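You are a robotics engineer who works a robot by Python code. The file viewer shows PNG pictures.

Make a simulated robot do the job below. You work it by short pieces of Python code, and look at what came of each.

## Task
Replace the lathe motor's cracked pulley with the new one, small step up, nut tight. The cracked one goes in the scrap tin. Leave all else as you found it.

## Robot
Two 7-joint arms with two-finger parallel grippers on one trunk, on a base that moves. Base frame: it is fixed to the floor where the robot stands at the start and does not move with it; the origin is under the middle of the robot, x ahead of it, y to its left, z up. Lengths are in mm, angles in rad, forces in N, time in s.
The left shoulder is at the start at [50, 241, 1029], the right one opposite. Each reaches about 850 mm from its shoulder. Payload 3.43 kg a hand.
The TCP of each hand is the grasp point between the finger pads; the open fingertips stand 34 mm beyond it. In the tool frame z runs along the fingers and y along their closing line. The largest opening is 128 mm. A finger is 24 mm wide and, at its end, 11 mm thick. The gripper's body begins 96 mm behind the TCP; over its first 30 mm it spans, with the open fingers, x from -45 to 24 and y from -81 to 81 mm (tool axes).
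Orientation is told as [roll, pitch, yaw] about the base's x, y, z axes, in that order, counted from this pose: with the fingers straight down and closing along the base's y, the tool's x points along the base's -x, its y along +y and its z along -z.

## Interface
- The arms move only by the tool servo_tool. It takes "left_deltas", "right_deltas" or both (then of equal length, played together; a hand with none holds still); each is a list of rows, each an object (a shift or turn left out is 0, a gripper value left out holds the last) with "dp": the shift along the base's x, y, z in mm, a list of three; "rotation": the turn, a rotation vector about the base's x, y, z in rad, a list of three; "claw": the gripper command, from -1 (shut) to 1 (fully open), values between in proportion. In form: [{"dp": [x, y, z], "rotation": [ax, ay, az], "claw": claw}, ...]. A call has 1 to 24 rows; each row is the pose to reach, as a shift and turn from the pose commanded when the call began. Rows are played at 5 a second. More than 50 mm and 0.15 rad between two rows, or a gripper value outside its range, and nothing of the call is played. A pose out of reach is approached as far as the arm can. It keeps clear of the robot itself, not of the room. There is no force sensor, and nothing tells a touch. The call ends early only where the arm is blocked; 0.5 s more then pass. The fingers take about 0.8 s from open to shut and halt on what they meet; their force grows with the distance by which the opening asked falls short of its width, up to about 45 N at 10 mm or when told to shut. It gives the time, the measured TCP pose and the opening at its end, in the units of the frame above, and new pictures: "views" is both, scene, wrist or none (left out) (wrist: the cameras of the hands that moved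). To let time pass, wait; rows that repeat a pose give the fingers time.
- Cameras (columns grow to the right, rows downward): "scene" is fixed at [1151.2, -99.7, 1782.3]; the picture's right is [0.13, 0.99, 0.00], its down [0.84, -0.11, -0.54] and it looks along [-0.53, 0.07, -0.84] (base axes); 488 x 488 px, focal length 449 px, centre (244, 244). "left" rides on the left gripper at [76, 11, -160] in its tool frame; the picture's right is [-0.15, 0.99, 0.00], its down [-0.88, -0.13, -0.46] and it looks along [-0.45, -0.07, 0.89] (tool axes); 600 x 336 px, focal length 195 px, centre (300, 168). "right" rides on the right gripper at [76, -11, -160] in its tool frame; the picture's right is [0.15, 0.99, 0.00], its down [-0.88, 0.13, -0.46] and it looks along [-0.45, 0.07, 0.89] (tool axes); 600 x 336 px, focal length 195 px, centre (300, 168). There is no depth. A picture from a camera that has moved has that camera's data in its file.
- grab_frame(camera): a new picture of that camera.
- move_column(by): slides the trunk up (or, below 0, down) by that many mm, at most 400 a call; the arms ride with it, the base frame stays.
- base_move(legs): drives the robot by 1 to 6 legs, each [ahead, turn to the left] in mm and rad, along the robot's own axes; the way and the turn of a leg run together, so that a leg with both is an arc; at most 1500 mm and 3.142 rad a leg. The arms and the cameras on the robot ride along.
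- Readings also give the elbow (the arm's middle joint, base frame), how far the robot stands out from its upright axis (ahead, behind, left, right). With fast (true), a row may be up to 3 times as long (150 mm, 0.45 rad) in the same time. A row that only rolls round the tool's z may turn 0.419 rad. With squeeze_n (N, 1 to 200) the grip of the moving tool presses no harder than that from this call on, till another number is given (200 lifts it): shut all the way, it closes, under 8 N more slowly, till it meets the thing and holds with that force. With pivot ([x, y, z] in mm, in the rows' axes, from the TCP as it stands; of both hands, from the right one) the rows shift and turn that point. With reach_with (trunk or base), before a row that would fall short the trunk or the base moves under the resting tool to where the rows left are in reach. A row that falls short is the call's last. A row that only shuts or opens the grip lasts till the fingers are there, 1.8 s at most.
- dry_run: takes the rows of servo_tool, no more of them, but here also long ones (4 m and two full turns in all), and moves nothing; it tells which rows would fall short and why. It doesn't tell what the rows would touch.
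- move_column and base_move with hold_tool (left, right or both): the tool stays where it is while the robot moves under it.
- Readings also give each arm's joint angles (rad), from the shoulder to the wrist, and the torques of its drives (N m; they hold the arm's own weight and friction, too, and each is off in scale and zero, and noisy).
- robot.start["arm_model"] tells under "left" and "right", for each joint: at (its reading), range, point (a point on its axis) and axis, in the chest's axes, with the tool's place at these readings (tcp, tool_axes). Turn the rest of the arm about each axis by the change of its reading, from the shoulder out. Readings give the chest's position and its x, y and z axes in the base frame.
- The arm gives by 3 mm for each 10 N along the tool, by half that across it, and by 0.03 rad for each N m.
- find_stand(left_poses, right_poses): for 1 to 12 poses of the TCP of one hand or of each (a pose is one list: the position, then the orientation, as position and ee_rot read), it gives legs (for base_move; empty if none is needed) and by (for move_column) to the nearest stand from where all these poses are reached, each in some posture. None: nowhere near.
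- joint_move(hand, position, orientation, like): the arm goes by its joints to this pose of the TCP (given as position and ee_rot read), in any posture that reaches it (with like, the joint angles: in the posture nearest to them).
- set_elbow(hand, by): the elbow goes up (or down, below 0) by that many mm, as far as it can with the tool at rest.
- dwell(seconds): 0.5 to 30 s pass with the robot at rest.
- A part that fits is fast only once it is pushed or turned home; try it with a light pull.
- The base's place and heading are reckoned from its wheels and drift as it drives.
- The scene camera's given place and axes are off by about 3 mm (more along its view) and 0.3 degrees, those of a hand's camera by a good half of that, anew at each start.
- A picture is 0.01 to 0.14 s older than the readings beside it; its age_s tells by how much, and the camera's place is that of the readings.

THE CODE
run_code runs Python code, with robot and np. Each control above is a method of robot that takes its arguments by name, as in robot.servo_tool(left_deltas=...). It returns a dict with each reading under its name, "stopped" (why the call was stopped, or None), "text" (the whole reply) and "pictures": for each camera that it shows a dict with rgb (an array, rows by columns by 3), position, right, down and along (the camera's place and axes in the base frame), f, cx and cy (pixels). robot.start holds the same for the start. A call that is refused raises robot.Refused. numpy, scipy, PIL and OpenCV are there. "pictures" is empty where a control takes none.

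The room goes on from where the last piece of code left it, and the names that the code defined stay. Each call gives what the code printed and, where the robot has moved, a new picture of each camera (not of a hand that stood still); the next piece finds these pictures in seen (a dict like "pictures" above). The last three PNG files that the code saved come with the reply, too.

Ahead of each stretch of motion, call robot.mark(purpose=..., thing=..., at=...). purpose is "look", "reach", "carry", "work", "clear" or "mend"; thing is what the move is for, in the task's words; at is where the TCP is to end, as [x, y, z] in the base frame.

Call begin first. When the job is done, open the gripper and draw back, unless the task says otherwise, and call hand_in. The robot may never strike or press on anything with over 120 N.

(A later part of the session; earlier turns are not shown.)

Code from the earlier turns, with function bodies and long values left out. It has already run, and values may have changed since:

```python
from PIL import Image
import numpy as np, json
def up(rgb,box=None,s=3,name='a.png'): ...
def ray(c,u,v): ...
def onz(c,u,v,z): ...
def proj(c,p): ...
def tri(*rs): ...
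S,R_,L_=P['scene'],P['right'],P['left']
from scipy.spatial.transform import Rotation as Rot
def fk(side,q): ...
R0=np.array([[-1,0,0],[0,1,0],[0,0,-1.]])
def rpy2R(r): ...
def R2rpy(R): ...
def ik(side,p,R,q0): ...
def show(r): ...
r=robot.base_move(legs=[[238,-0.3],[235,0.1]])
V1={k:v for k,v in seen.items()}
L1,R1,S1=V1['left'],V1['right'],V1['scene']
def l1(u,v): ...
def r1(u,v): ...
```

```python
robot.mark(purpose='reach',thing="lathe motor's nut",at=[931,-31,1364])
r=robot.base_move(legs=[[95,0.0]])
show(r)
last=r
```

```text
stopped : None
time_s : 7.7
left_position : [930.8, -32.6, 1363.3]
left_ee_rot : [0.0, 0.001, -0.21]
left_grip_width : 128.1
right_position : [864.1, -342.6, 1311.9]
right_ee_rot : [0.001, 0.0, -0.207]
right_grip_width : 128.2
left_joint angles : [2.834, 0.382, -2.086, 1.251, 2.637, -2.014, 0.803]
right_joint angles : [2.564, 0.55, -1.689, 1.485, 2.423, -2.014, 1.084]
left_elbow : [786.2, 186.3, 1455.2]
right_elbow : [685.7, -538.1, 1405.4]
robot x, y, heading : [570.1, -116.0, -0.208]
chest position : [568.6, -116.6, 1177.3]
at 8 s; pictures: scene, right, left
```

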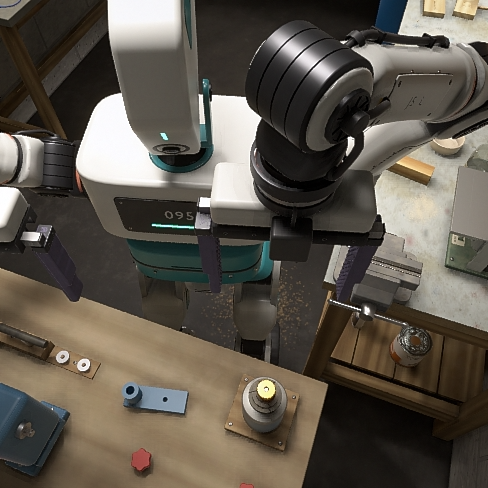

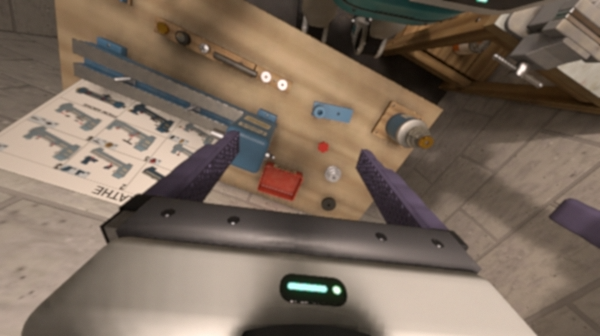

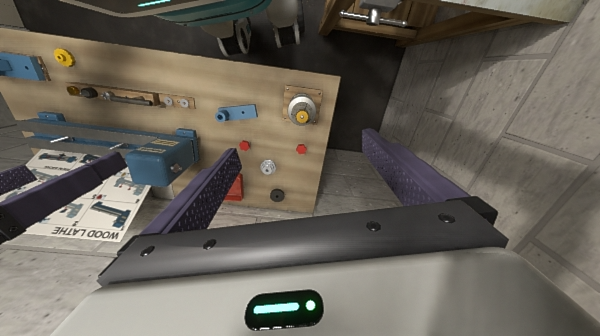

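```python
V2=dict(seen)
CMD={s:[np.array(last[s+'_position'],float),rpy2R(last[s+'_ee_rot'])] for s in ('left','right')}
GR={'left':1.0,'right':1.0}
def claw(w): return float(np.clip(w/64.0-1,-1,1))
def Rz(a): return Rot.from_rotvec([0,0,a]).as_matrix()
def down(yaw): return Rz(yaw)@R0
def rows_from(side,poses):
    p0,Rc=CMD[side]; out=[]
    for p,R,c in poses:
        d={'dp':[float(x) for x in np.array(p)-p0],'rotation':[float(x) for x in Rot.from_matrix(R@Rc.T).as_rotvec()]}
        if c is not None: d['claw']=float(c)
        out.append(d)
    return out
LOG=[]
def play(left=None,right=None,views='both',dry=False,**kw):
    global last
    a={}
    if left is not None and right is not None:
        n=max(len(left),len(right)); left=left+[left[-1]]*(n-len(left)); right=right+[right[-1]]*(n-len(right))
    if left is not None: a['left_deltas']=rows_from('left',left)
    if right is not None: a['right_deltas']=rows_from('right',right)
    if dry:
        r=robot.dry_run(**a); print(r['text']); return r
    if views: a['views']=views
    r=robot.servo_tool(**a,**kw)
    for s,ps in (('left',left),('right',right)):
        if ps is not None:
            CMD[s]=[np.array(ps[-1][0],float),ps[-1][1]]
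            if r['stopped']: CMD[s]=[np.array(r[s+'_position'],float),rpy2R(r[s+'_ee_rot'])]
    last=r; LOG.append(r)
    if r['stopped']: print('STOPPED',r['text'])
    return r
def st(r,s):
    print(s,'t',r['time_s'],'pos',r[s+'_position'],'rot',r[s+'_ee_rot'],'w',r[s+'_grip_width'],'\n   cmd',CMD[s][0],'q',r[s+'_joint angles'],'\n   tau',r[s+'_joint torques'],'elbow',r[s+'_elbow'],'chest',r['chest position'])
def line(p0,p1,y0,y1,n,c0=None,c1=None):
    p0=np.array(p0,float);p1=np.array(p1,float)
    return [(p0+(p1-p0)*k/n,down(y0+(y1-y0)*k/n),None if c1 is None else (c1 if c0 is None else c0+(c1-c0)*k/n)) for k in range(1,n+1)]
NUT=np.array([962.5,-38.7,1025.])
path=line(CMD['left'][0],[962.5,-38.7,1160],-0.21,-1.75,6,1.0,claw(90))
play(left=path,dry=True)
robot.mark(purpose='reach',thing="lathe motor's nut",at=[962.5,-38.7,1160])
r=play(left=path)
st(r,'left')
```

```text
every row is in reach
Traceback (most recent call last):
  File "code10", line 43, in <module>
    r=play(left=path)
  File "code10", line 26, in play
    r=robot.servo_tool(**a,**kw)
Refused: row 1 steps farther than a row can; nothing moved
at 8 s; pictures: scene
```

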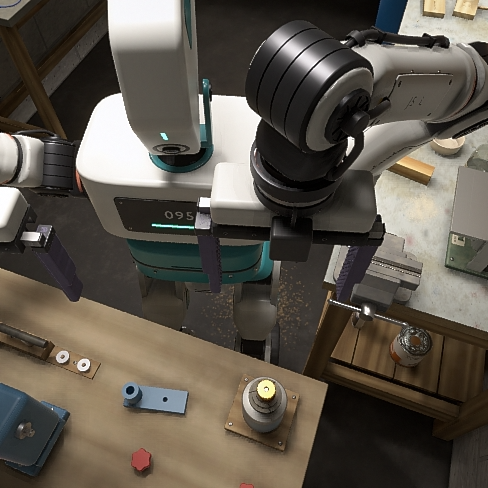

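```python
path=line(CMD['left'][0],[962.5,-38.7,1160],-0.21,-1.75,11,1.0,claw(90))
r=play(left=path)
st(r,'left')
A1=r['pictures']
up(A1['left']['rgb'],(230,70,380,220),7,'l.png')
```

```text
left t 10.3 pos [963.1, -39.8, 1160.4] rot [-0.002, 0.003, -1.751] w 90.0 
   cmd [ 962.5  -38.7 1160. ] q [2.354, 0.675, -1.801, 1.855, 2.224, -1.676, -0.4] 
   tau [10.76, -1.74, 4.64, -4.21, -0.18, -0.09, -0.18] elbow [885.0, 248.0, 1353.3] chest [568.7, -115.9, 1177.1]
at 10 s; pictures: scene, left, l.png
```

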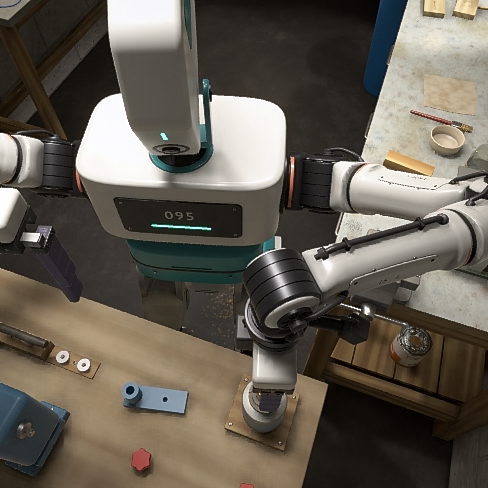

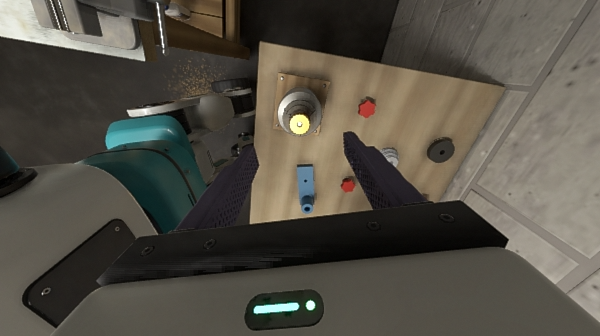

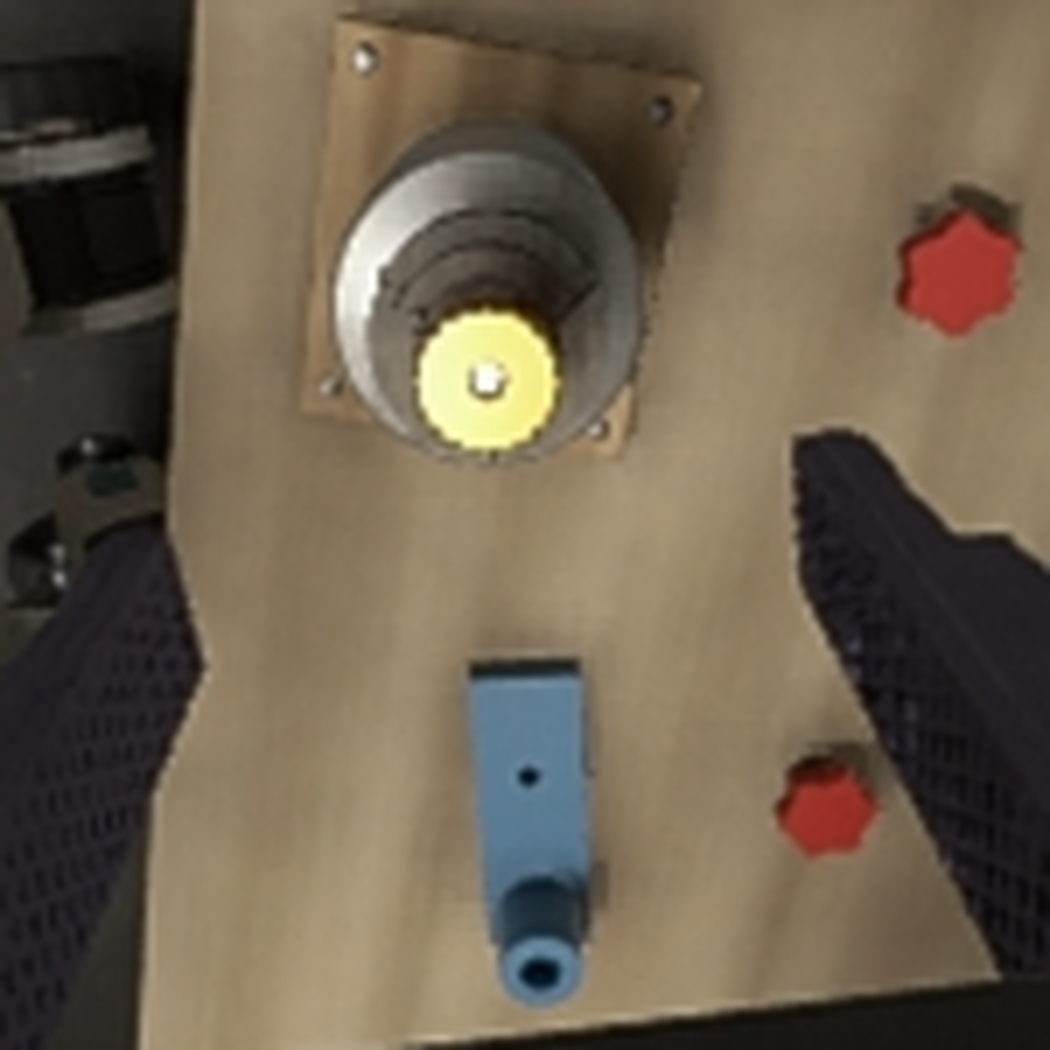

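```python
print('nut',onz(A1['left'],230+487/7,70+380/7,1025))
path=line(CMD['left'][0],[962.5,-38.7,1078],-1.75,-4.1,16,claw(90),claw(60))
robot.mark(purpose='reach',thing="lathe motor's nut",at=[962.5,-38.7,1078])
r=play(left=path)
st(r,'left')
A2=r['pictures']
up(A2['left']['rgb'],(240,80,360,200),9,'l.png')
```

```text
nut [ 964.4  -38.7 1025. ]
left t 13.9 pos [964.1, -37.0, 1078.1] rot [-0.006, 0.002, 2.182] w 60.2 
   cmd [ 962.5  -38.7 1078. ] q [1.96, 0.752, -1.552, 2.023, 1.948, -1.702, -2.597] 
   tau [11.74, -1.11, 5.08, -2.7, -0.02, 0.06, -0.08] elbow [922.9, 256.1, 1268.2] chest [568.7, -115.9, 1177.0]
at 14 s; pictures: scene, left, l.png
```

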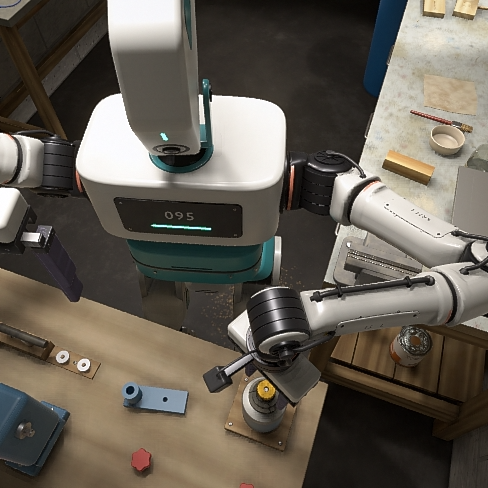

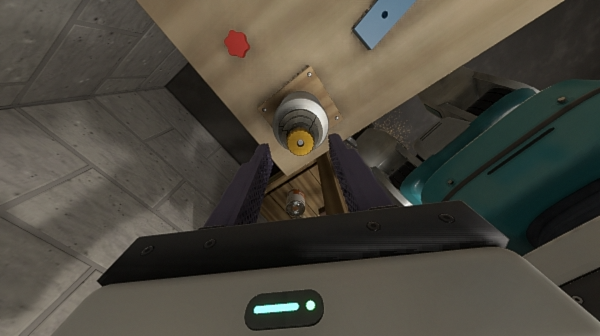

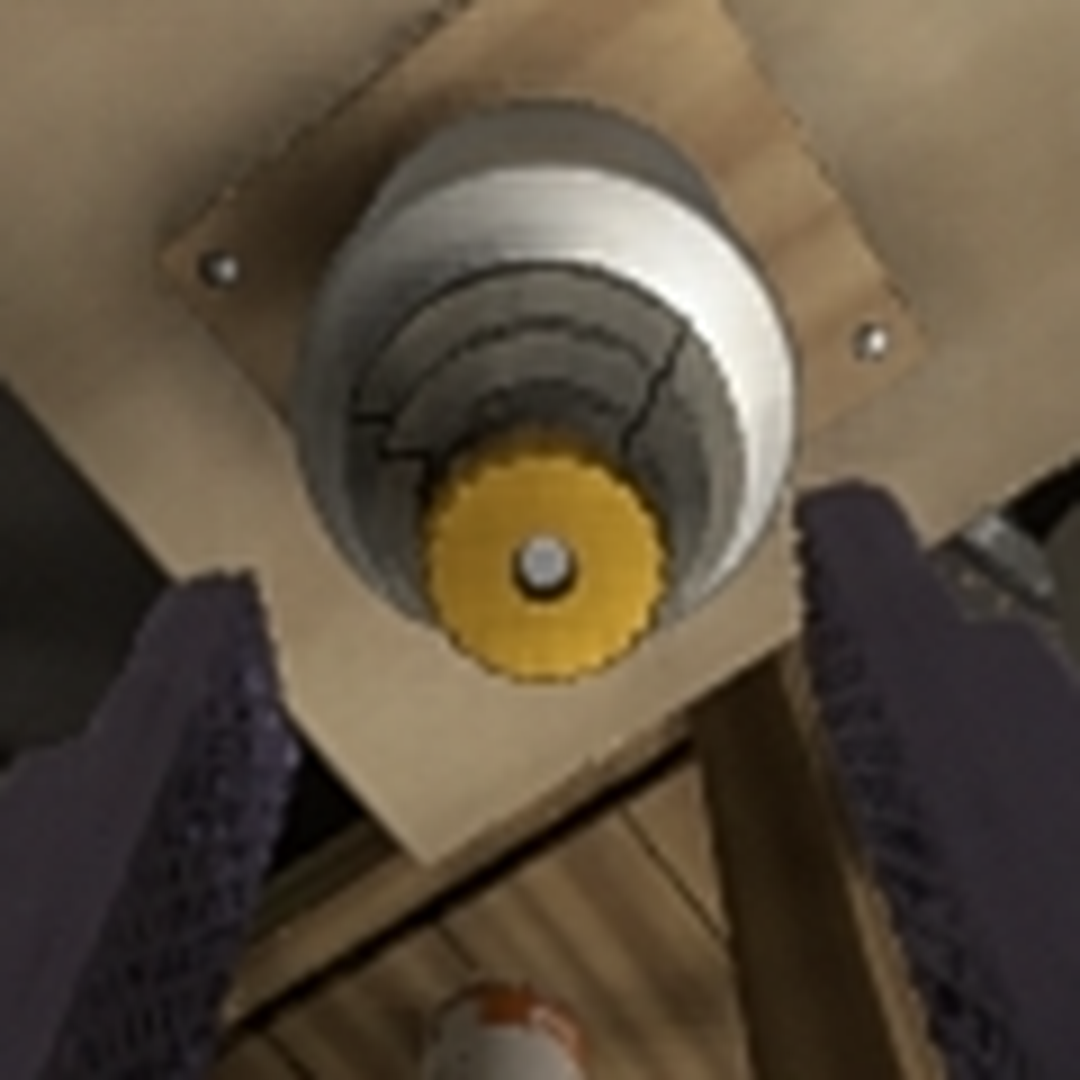

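```python
import cv2
from PIL import ImageDraw
def blob(c,u,v,rad,fn):
    a=np.asarray(c['rgb']).astype(float)
    s=8
    x0,y0=int(u-rad),int(v-rad)
    cr=cv2.resize(a[y0:y0+2*rad,x0:x0+2*rad],None,fx=s,fy=s,interpolation=cv2.INTER_CUBIC)
    m=fn(cr).astype('uint8')
    cs,_=cv2.findContours(m,cv2.RETR_EXTERNAL,cv2.CHAIN_APPROX_NONE)
    cc=max(cs,key=cv2.contourArea)[:,0,:].astype(float)
    return (cc+.5)/s+[x0,y0]
def fitcirc(xy):
    A=np.c_[2*xy,np.ones(len(xy))]; s=np.linalg.lstsq(A,(xy**2).sum(1),rcond=None)[0]
    r=np.sqrt(s[2]+s[0]**2+s[1]**2); return s[:2],r,np.std(np.linalg.norm(xy-s[:2],axis=1))
def circ_on(c,uv,z): return fitcirc(np.array([onz(c,u,v,z)[:2] for u,v in uv]))
c1=blob(A1['left'],299.5,124,20,lambda a:(a[...,0]>170)&(a[...,0]-a[...,2]>60))
c2=blob(A2['left'],300.5,143,22,lambda a:(a[...,0]>125)&(a[...,0]-a[...,2]>80))
c0=blob(V2['left'],302.5,117,12,lambda a:(a[...,0]>140)&(a[...,0]-a[...,2]>80))
for z in (1018,1021,1024,1027):
    print(z,[ (np.round(k[0],1),round(k[1],2),round(k[2],2)) for k in (circ_on(V2['left'],c0,z),circ_on(A1['left'],c1,z),circ_on(A2['left'],c2,z))])
def overlay(c,circs,box,s,name,pts=()):
    im=Image.fromarray(np.asarray(c['rgb']).astype('uint8')).crop(box); im=im.resize((im.width*s,im.height*s),Image.LANCZOS)
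    d=ImageDraw.Draw(im)
    for (x,y,z,rr,col) in circs:
        for a in np.linspace(0,2*np.pi,60,endpoint=False):
            u,v=(proj(c,[x+rr*np.cos(a),y+rr*np.sin(a),z])-box[:2])*s
            d.ellipse([u-1.2,v-1.2,u+1.2,v+1.2],fill=col)
    for p in pts:
        u,v=(proj(c,p)-box[:2])*s; d.ellipse([u-3,v-3,u+3,v+3],fill='cyan')
    im.save(name)
def a2(pts): return [(240+u/9,80+v/9) for u,v in pts]
arcs={'motor':[(298,400),(330,275),(420,195),(550,165),(680,205),(770,295),(797,390),(760,540),(345,550)],
'big':[(350,420),(385,335),(450,282),(545,260),(640,283),(700,335),(745,440),(735,520)],
'mid':[(392,415),(420,368),(470,335),(540,320),(610,335),(660,370)],
'small':[(460,420),(500,392),(550,383),(600,397),(630,420)]}
for k,v in arcs.items():
    print(k)
    for z in range(950,1020,10):
        f=circ_on(A2['left'],a2(v),z); print('   ',z,f[0],round(f[1],1),round(f[2],2))
```

```text
1018 [(array([965.3, -40.3]), np.float64(14.97), np.float64(0.24)), (array([964.4, -41.4]), np.float64(14.91), np.float64(1.24)), (array([961.5, -36.5]), np.float64(15.2), np.float64(0.4))]
1021 [(array([964.7, -40.1]), np.float64(14.88), np.float64(0.24)), (array([964.7, -40.6]), np.float64(14.76), np.float64(1.23)), (array([962. , -37.4]), np.float64(14.99), np.float64(0.4))]
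1024 [(array([964.1, -39.8]), np.float64(14.79), np.float64(0.24)), (array([964.9, -39.9]), np.float64(14.61), np.float64(1.22)), (array([962.5, -38.4]), np.float64(14.79), np.float64(0.39))]
1027 [(array([963.4, -39.6]), np.float64(14.7), np.float64(0.24)), (array([965.2, -39.2]), np.float64(14.46), np.float64(1.2)), (array([963. , -39.4]), np.float64(14.58), np.float64(0.39))]
motor
    950 [962.4 -37.5] 41.6 0.45
    960 [963.6 -40. ] 40.1 0.44
    970 [964.8 -42.4] 38.7 0.42
    980 [966.  -44.8] 37.2 0.41
    990 [967.3 -47.3] 35.8 0.39
    1000 [968.5 -49.7] 34.3 0.37
    1010 [969.7 -52.1] 32.9 0.36
big
    950 [959.5 -31.2] 33.7 0.21
    960 [960.8 -33.8] 32.5 0.2
    970 [962.2 -36.5] 31.4 0.2
    980 [963.5 -39.1] 30.2 0.19
    990 [964.8 -41.8] 29.0 0.18
    1000 [966.1 -44.5] 27.8 0.17
    1010 [967.4 -47.1] 26.7 0.17
mid
    950 [958.8 -28. ] 27.5 0.16
    960 [960.2 -30.8] 26.5 0.15
    970 [961.5 -33.6] 25.6 0.15
    980 [962.9 -36.3] 24.6 0.14
    990 [964.2 -39.1] 23.6 0.14
    1000 [965.5 -41.8] 22.7 0.13
    1010 [966.9 -44.6] 21.7 0.13
small
    950 [957.1 -26.4] 19.3 0.02
    960 [958.5 -29.3] 18.6 0.02
    970 [959.9 -32.1] 17.9 0.02
    980 [961.3 -34.9] 17.3 0.02
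    990 [962.7 -37.7] 16.6 0.01
    1000 [964.1 -40.5] 15.9 0.01
    1010 [965.5 -43.4] 15.3 0.01
at 14 s; pictures: none, as the robot has not moved
```

```python
X,Y=963.5,-39.3
circs=[(X,Y,1025,15,'red'),(X,Y,1012,15,'blue'),(X,Y,979,30,'lime'),(X,Y,955,41,'magenta')]
overlay(A2['left'],circs,(262,85,338,165),14,'l.png')
up(V1['left']['rgb'],(286,118,326,162),22,'l1.png')
up(S['rgb'],(238,372,294,436),16,'s.png')
```

```text
at 14 s; pictures: l.png, l1.png, s.png
```

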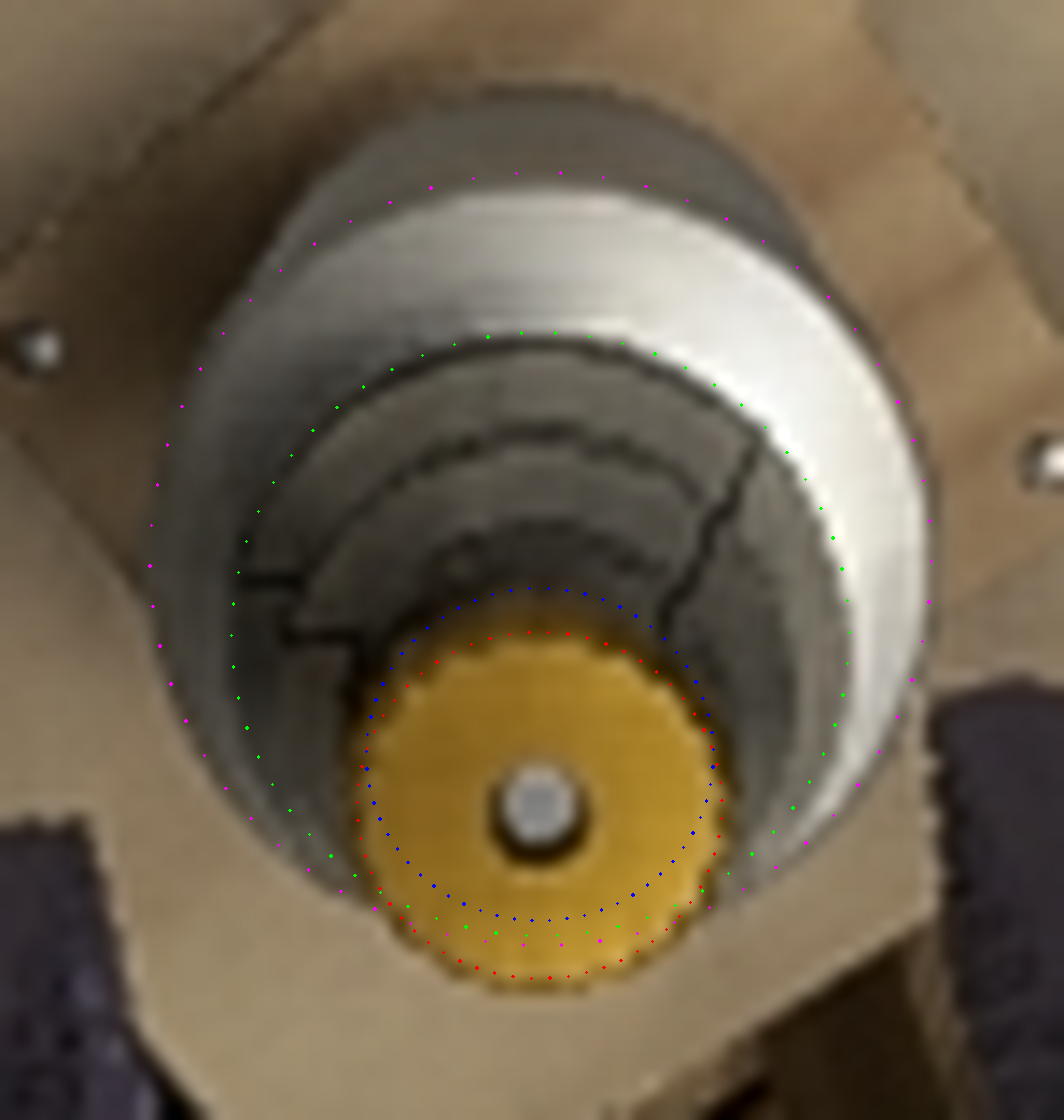

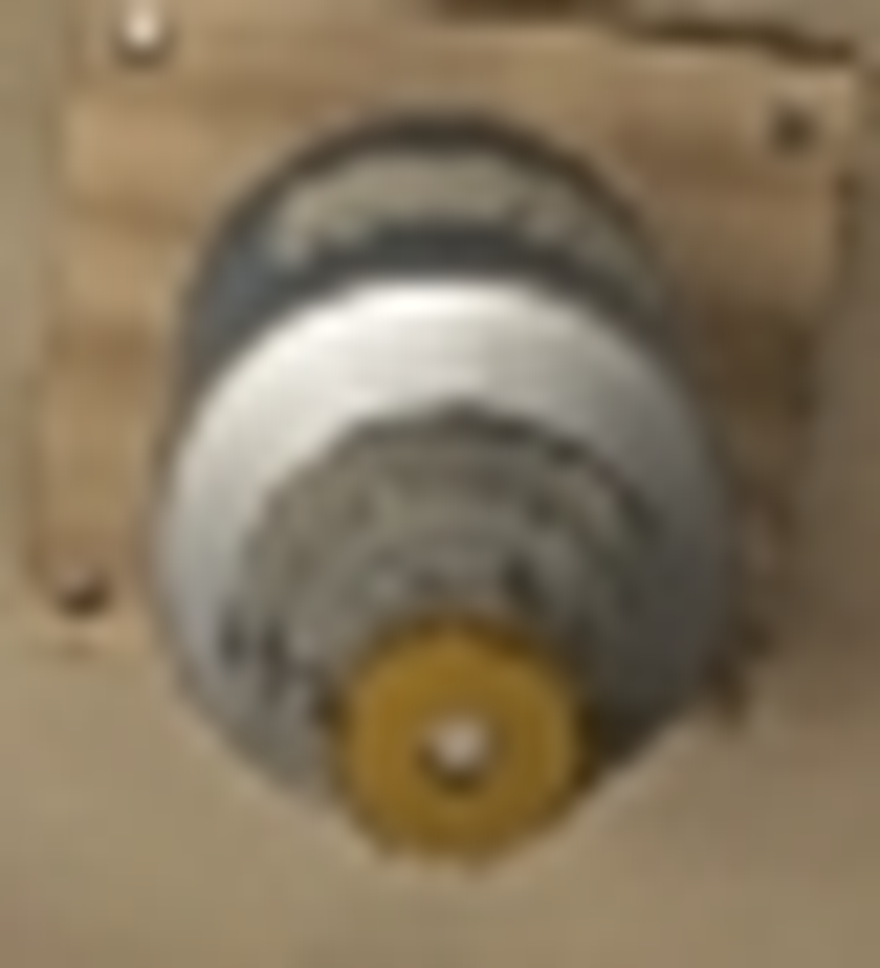

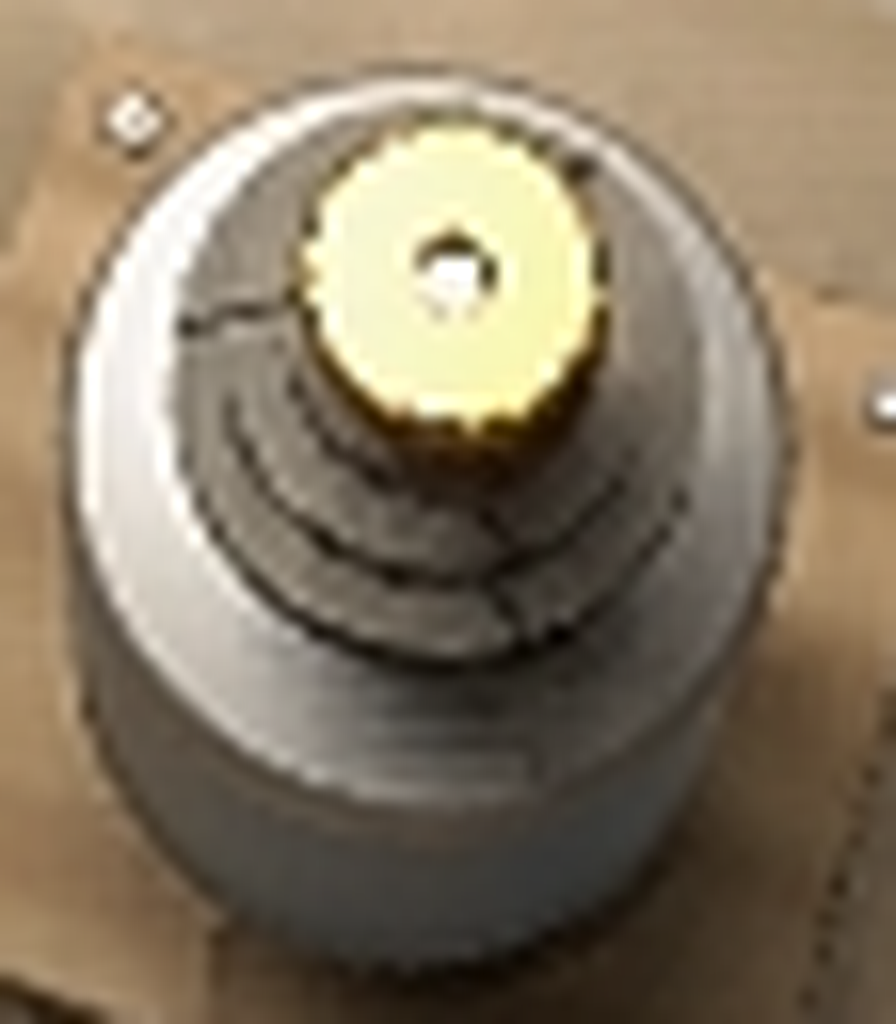

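```python
NX,NY=963.2,-39.3
path=line(CMD['left'][0],[NX,NY,1048],-4.1,-4.38,3,claw(60),claw(46))
robot.mark(purpose='reach',thing="lathe motor's nut",at=[NX,NY,1048])
r=play(left=path)
st(r,'left')
A3=r['pictures']
def toolpt(r,s,t): return np.array(r[s+'_position'])+rpy2R(r[s+'_ee_rot'])@np.array(t,float)
w=r['left_grip_width']/2
overlay(A3['left'],[(NX,NY,1025,15,'red')],(255,95,345,190),11,'l.png',pts=[toolpt(r,'left',[x,y,34]) for x in(-12,12) for y in (-w,w)]+[toolpt(r,'left',[0,0,23])])
c3=blob(A3['left'],300,156,24,lambda a:(a[...,0]>110)&(a[...,0]-a[...,2]>70))
for z in (1022,1025,1028): print(z,circ_on(A3['left'],c3,z))
```

```text
left t 15.0 pos [965.0, -40.0, 1049.2] rot [-0.004, 0.001, 1.905] w 45.8 
   cmd [ 963.2  -39.3 1048. ] q [1.874, 0.761, -1.548, 2.059, 1.871, -1.672, -2.854] 
   tau [11.6, -0.84, 5.53, -2.28, -0.17, 0.06, -0.03] elbow [928.7, 259.2, 1250.1] chest [568.7, -115.9, 1176.9]
1022 (array([963.7, -36.8]), np.float64(13.026319986662283), np.float64(2.142075559973884))
1025 (array([964., -38.]), np.float64(12.816668913881951), np.float64(2.1076000949525966))
1028 (array([964.2, -39.3]), np.float64(12.607017841134796), np.float64(2.073124629931377))
at 15 s; pictures: scene, left, l.png
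```

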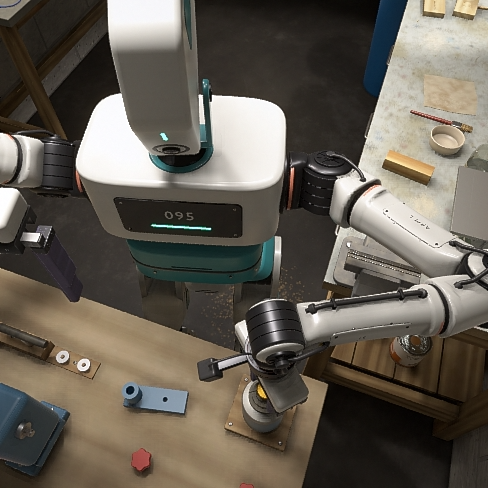

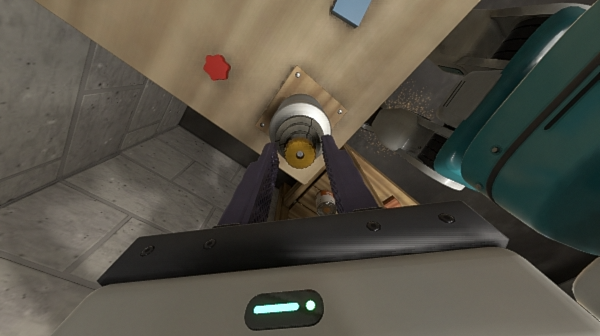

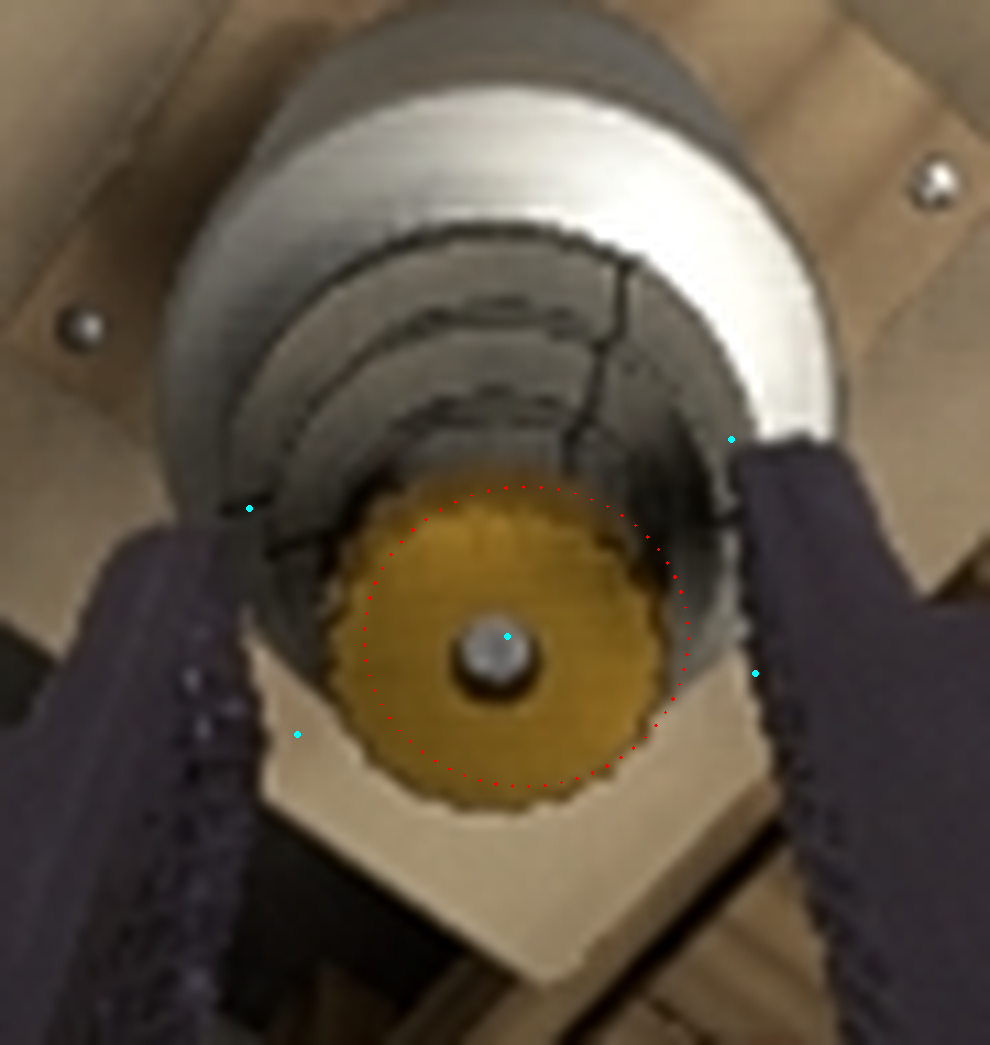

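```python
robot.mark(purpose='work',thing="lathe motor's nut",at=[NX,NY,1048])
p=CMD['left'][0].copy()
r=play(left=[(p,down(-4.38),-1.0)],views=None); st(r,'left')
path=line(p,p+[0,0,0.2],-4.38,-3.54,6)
r=play(left=path)
st(r,'left')
A4=r['pictures']
up(A4['left']['rgb'],(255,95,345,190),11,'l.png')
```

```text
left t 15.9 pos [964.7, -40.0, 1049.1] rot [-0.004, 0.001, 1.903] w 29.4 
   cmd [ 963.2  -39.3 1048. ] q [1.874, 0.761, -1.546, 2.061, 1.871, -1.672, -2.854] 
   tau [11.7, -1.16, 5.3, -2.91, -0.26, -0.1, -0.1] elbow [928.7, 259.2, 1250.1] chest [568.6, -115.9, 1176.9]
left t 17.5 pos [965.3, -39.6, 1049.3] rot [-0.004, -0.001, 2.744] w 29.4 
   cmd [ 963.2  -39.3 1048.2] q [1.939, 0.757, -1.625, 2.058, 1.897, -1.627, -2.03] 
   tau [11.53, -0.79, 5.03, -2.67, -0.13, -0.02, -0.06] elbow [926.0, 256.3, 1265.4] chest [568.7, -116.0, 1177.3]
at 18 s; pictures: scene, left, l.png
```

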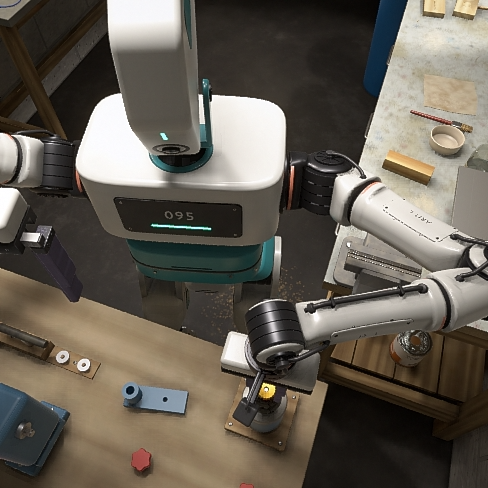

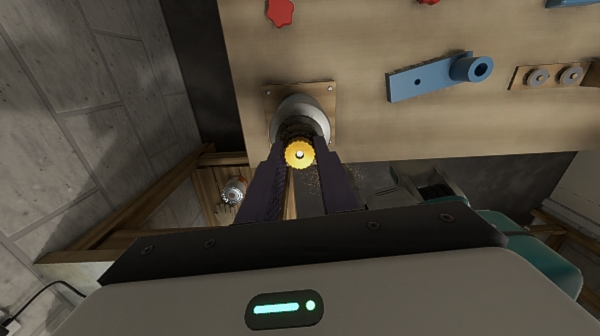

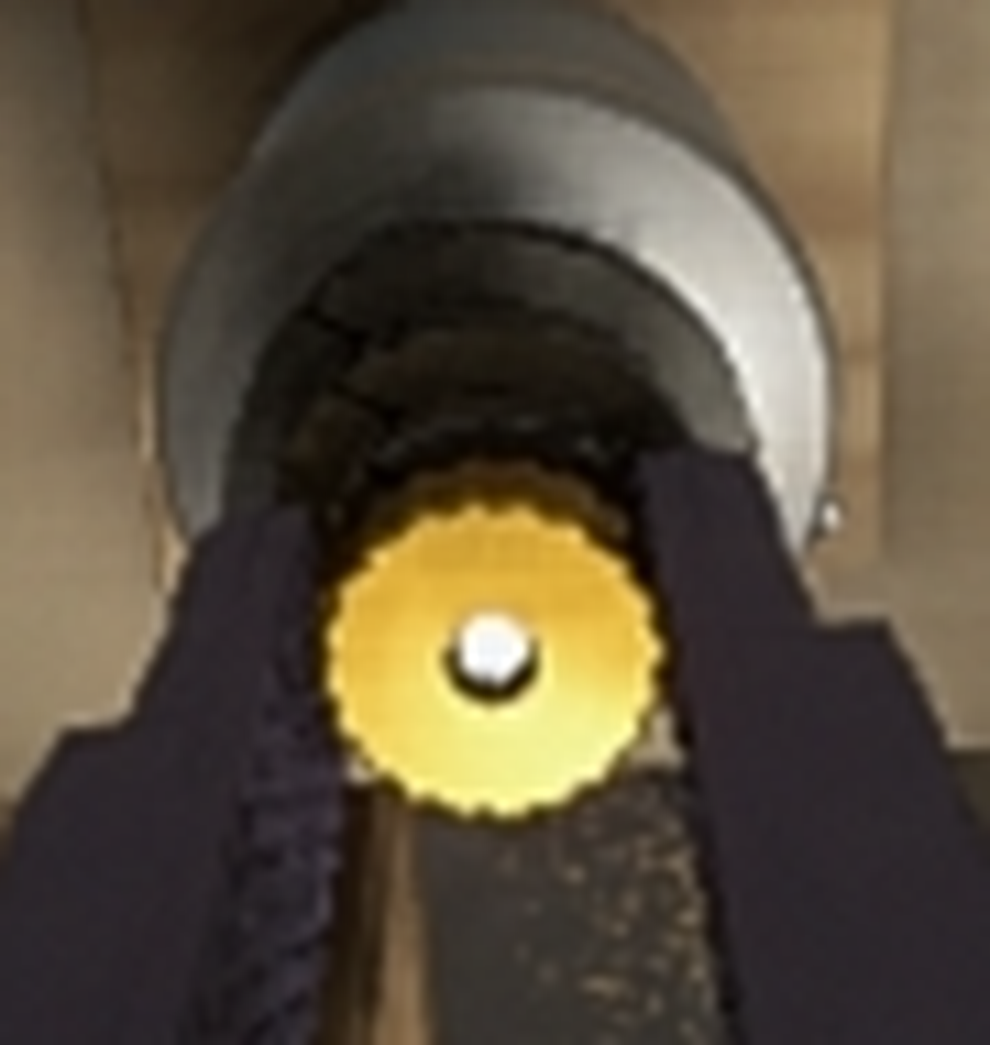

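```python
p=CMD['left'][0].copy()
try:
    r=play(left=line(p,p+[0,0,1.5],-3.54,1.35,12))
    print('with rise')
except robot.Refused as e:
    print(e)
    r=play(left=line(p,p,-3.54,1.35,12))
st(r,'left')
A5=r['pictures']
up(A5['left']['rgb'],(255,95,345,190),11,'l.png')
```

```text
with rise
left t 20.3 pos [964.1, -40.6, 1050.4] rot [0.001, 0.003, 1.352] w 29.4 
   cmd [ 963.2  -39.3 1049.7] q [2.452, 0.614, -2.225, 2.058, 2.182, -1.237, 2.66] 
   tau [11.02, -1.37, 3.46, -5.52, -0.88, -0.03, -0.08] elbow [874.2, 235.2, 1370.5] chest [568.2, -116.2, 1177.0]
at 20 s; pictures: scene, left, l.png
```

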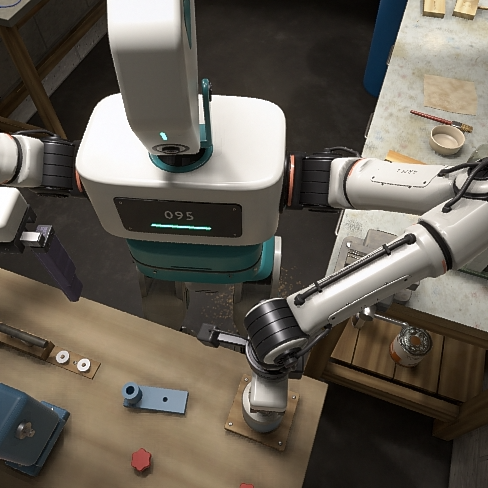

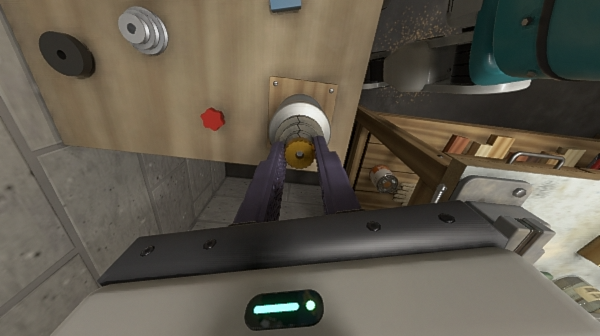

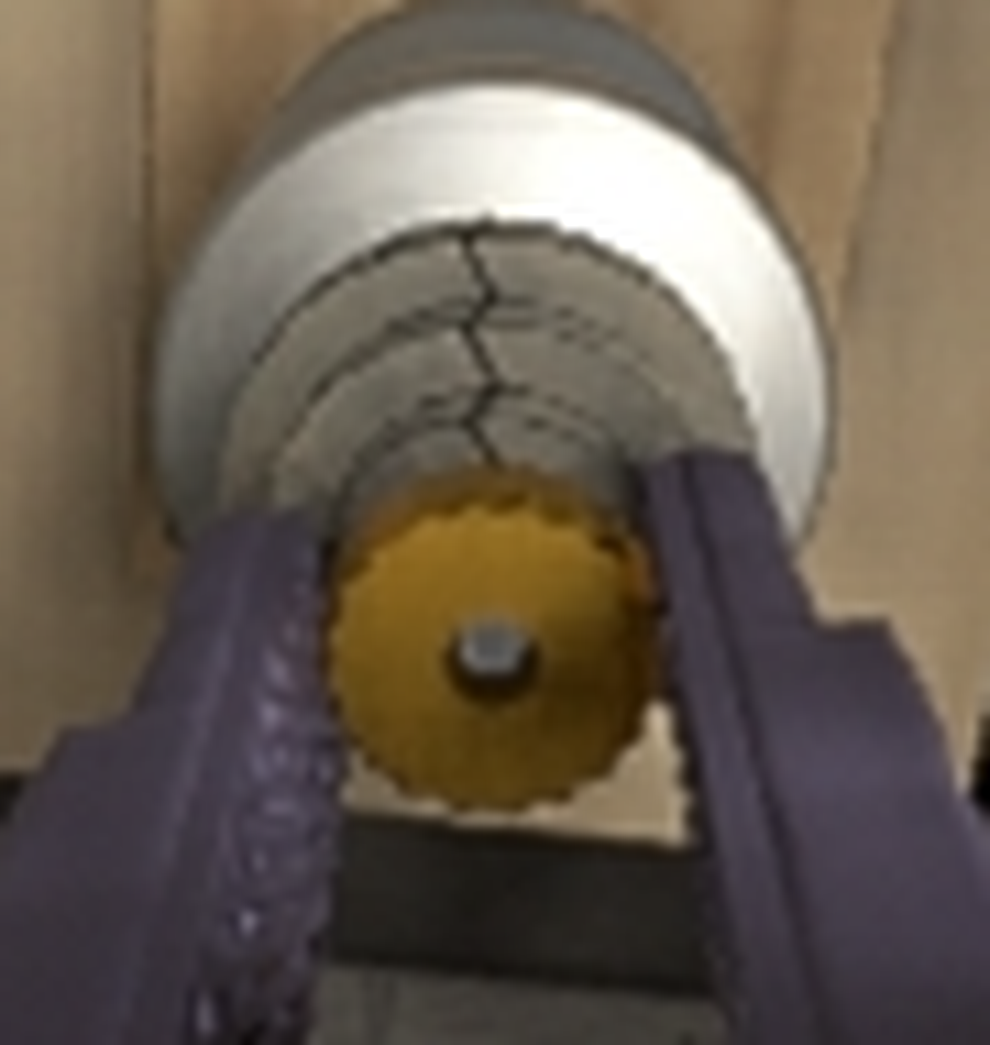

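```python
up(A5['left']['rgb'],(30,0,190,90),8,'l1.png')
p=CMD['left'][0].copy()
r=play(left=[(p+[0,0,4],down(1.35),None)])
st(r,'left')
A6=r['pictures']
up(A6['left']['rgb'],(255,95,345,190),11,'l.png')
```

```text
left t 20.8 pos [964.1, -40.5, 1050.5] rot [0.001, 0.003, 1.354] w 29.4 
   cmd [ 963.2  -39.3 1053.7] q [2.456, 0.616, -2.224, 2.061, 2.183, -1.237, 2.662] 
   tau [14.17, -0.44, 6.23, -6.8, -0.61, -0.9, -0.1] elbow [874.2, 235.2, 1370.5] chest [569.2, -116.2, 1176.7]
at 21 s; pictures: scene, l1.png, l.png
```

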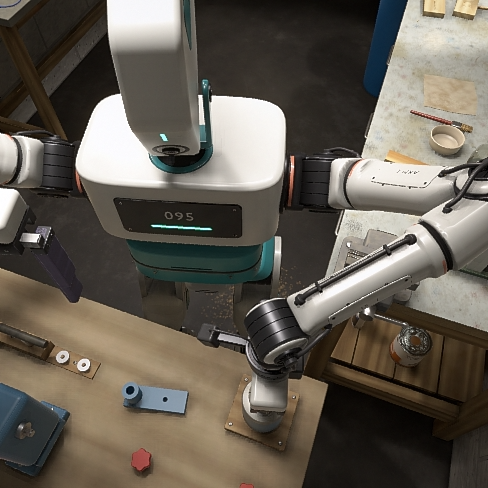

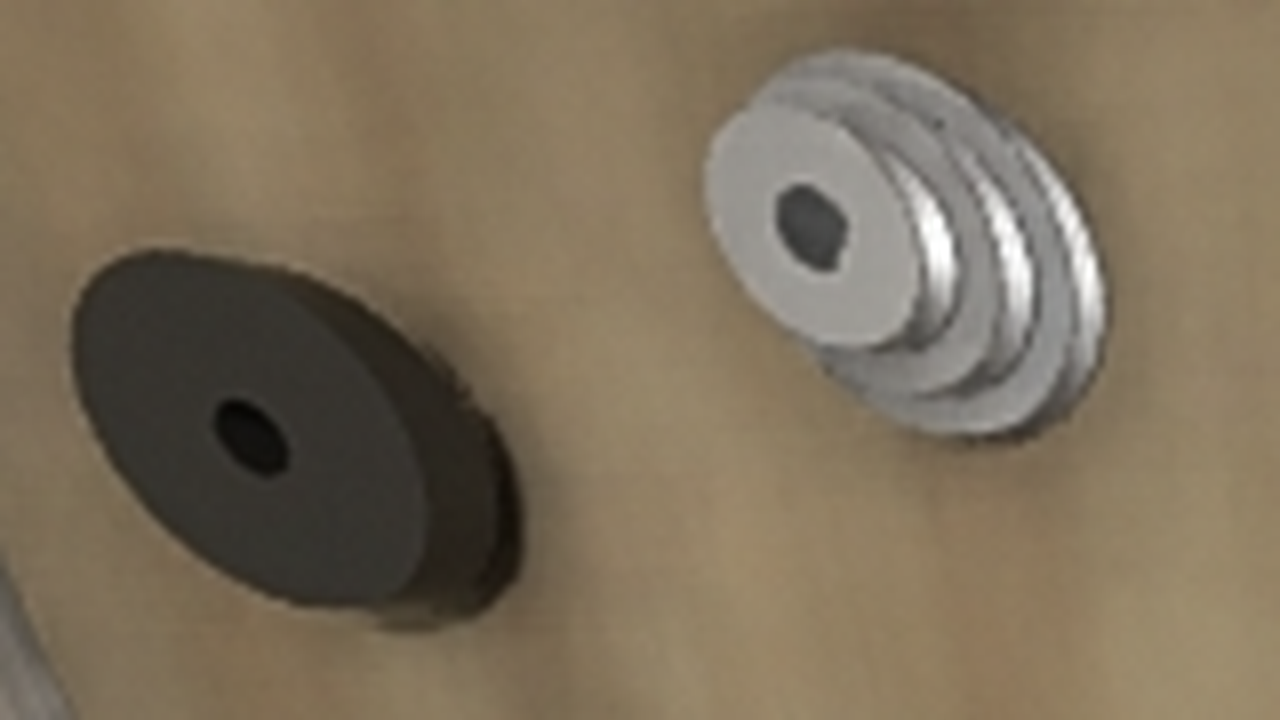

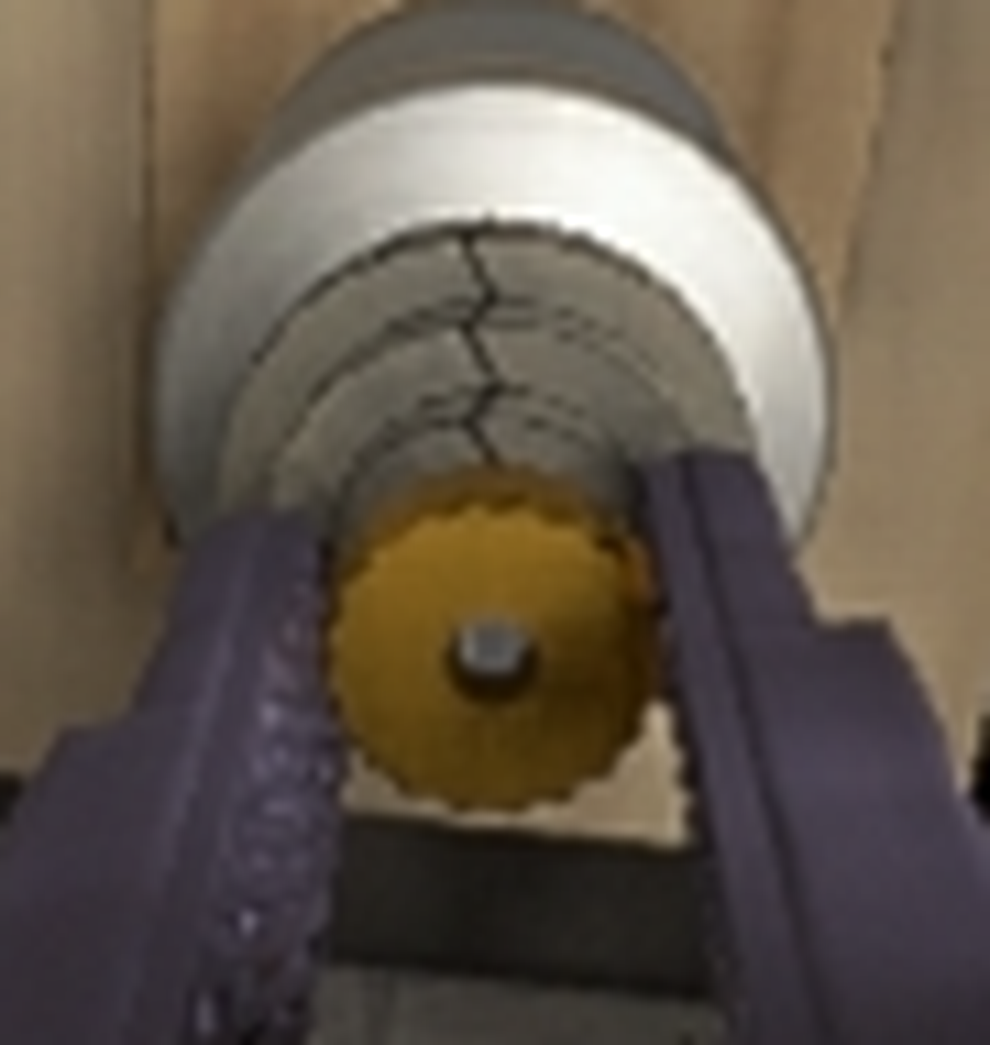

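```python
def stroke_off(z0,rise=1.4,pull=2.5,y0=-4.38,y1=1.45):
    p=np.array([NX,NY,z0])
    robot.mark(purpose='work',thing="lathe motor's nut",at=list(p))
    ycur=YAW[0]
    r=play(left=[(p,down(ycur),claw(44))]*3+line(p,p,ycur,y0,14),views=None)
    r=play(left=[(p,down(y0),-1.0)],views=None); st(r,'left')
    path=line(p,p+[0,0,rise+pull],y0,y1,15)
    r=play(left=path); YAW[0]=y1
    st(r,'left'); return r
YAW=[1.35]
r=stroke_off(1049.4)
A7=r['pictures']
up(A7['left']['rgb'],(255,95,345,190),11,'l.png')
```

```text
left t 25.9 pos [963.7, -38.7, 1050.0] rot [-0.002, -0.001, 1.9] w 29.8 
   cmd [ 963.2  -39.3 1049.4] q [1.876, 0.761, -1.546, 2.059, 1.874, -1.674, -2.859] 
   tau [11.55, -1.75, 5.5, -2.7, -0.07, 0.0, -0.11] elbow [930.8, 255.5, 1248.5] chest [568.7, -115.9, 1177.1]
left t 29.4 pos [963.8, -38.4, 1051.6] rot [0.001, 0.001, 1.453] w 29.8 
   cmd [ 963.2  -39.3 1053.3] q [2.468, 0.607, -2.238, 2.058, 2.194, -1.23, 2.754] 
   tau [13.83, -1.57, 5.51, -6.61, -0.7, 0.17, -0.07] elbow [869.9, 234.1, 1374.8] chest [568.9, -115.9, 1176.8]
at 29 s; pictures: scene, left, l.png
```

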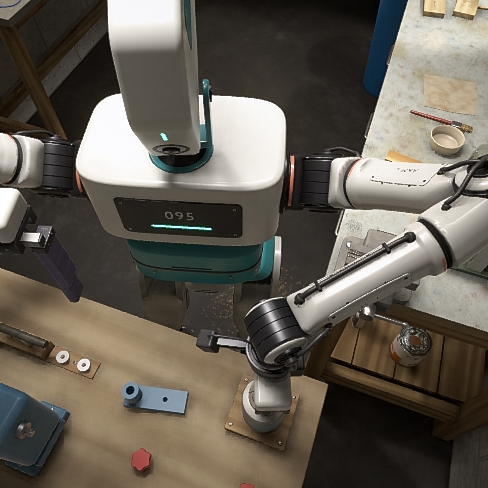

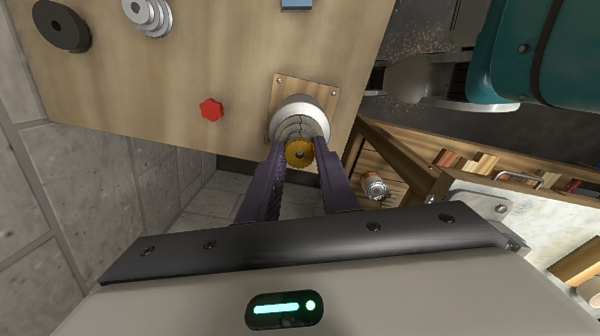

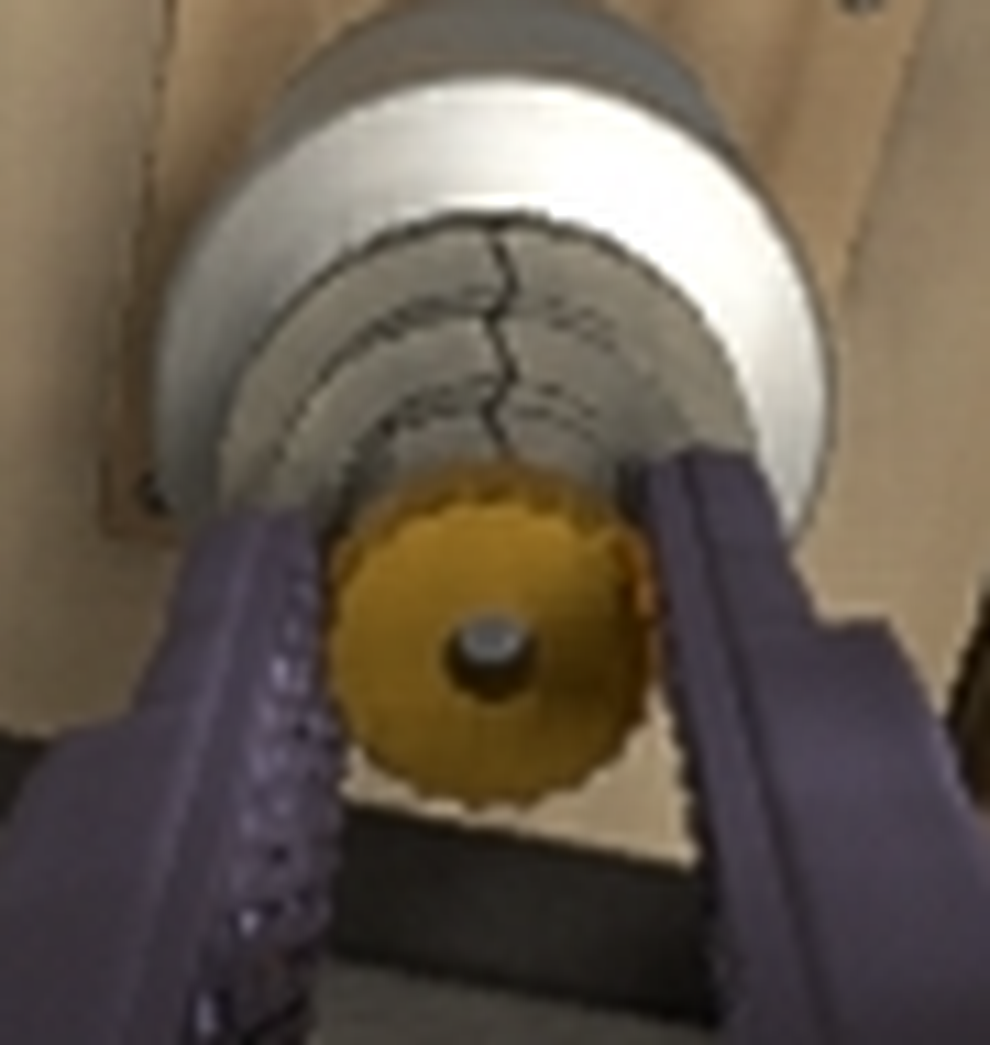

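```python
r=stroke_off(1050.6)
A8=r['pictures']
up(A8['left']['rgb'],(255,95,345,190),11,'l.png')
```

```text
left t 34.2 pos [964.1, -39.7, 1050.8] rot [-0.002, 0.001, 1.904] w 29.7 
   cmd [ 963.2  -39.3 1050.6] q [1.873, 0.759, -1.541, 2.056, 1.876, -1.679, -2.855] 
   tau [11.68, -1.33, 5.23, -2.74, -0.36, -0.12, -0.13] elbow [931.0, 254.6, 1248.4] chest [568.6, -115.9, 1177.0]
left t 37.7 pos [963.7, -38.9, 1051.6] rot [0.0, 0.003, 1.452] w 29.7 
   cmd [ 963.2  -39.3 1054.5] q [2.471, 0.607, -2.238, 2.058, 2.197, -1.23, 2.754] 
   tau [12.9, -2.15, 4.46, -5.11, -0.37, -0.74, -0.03] elbow [870.5, 235.4, 1372.7] chest [569.1, -116.1, 1177.2]
at 38 s; pictures: scene, l.png
```

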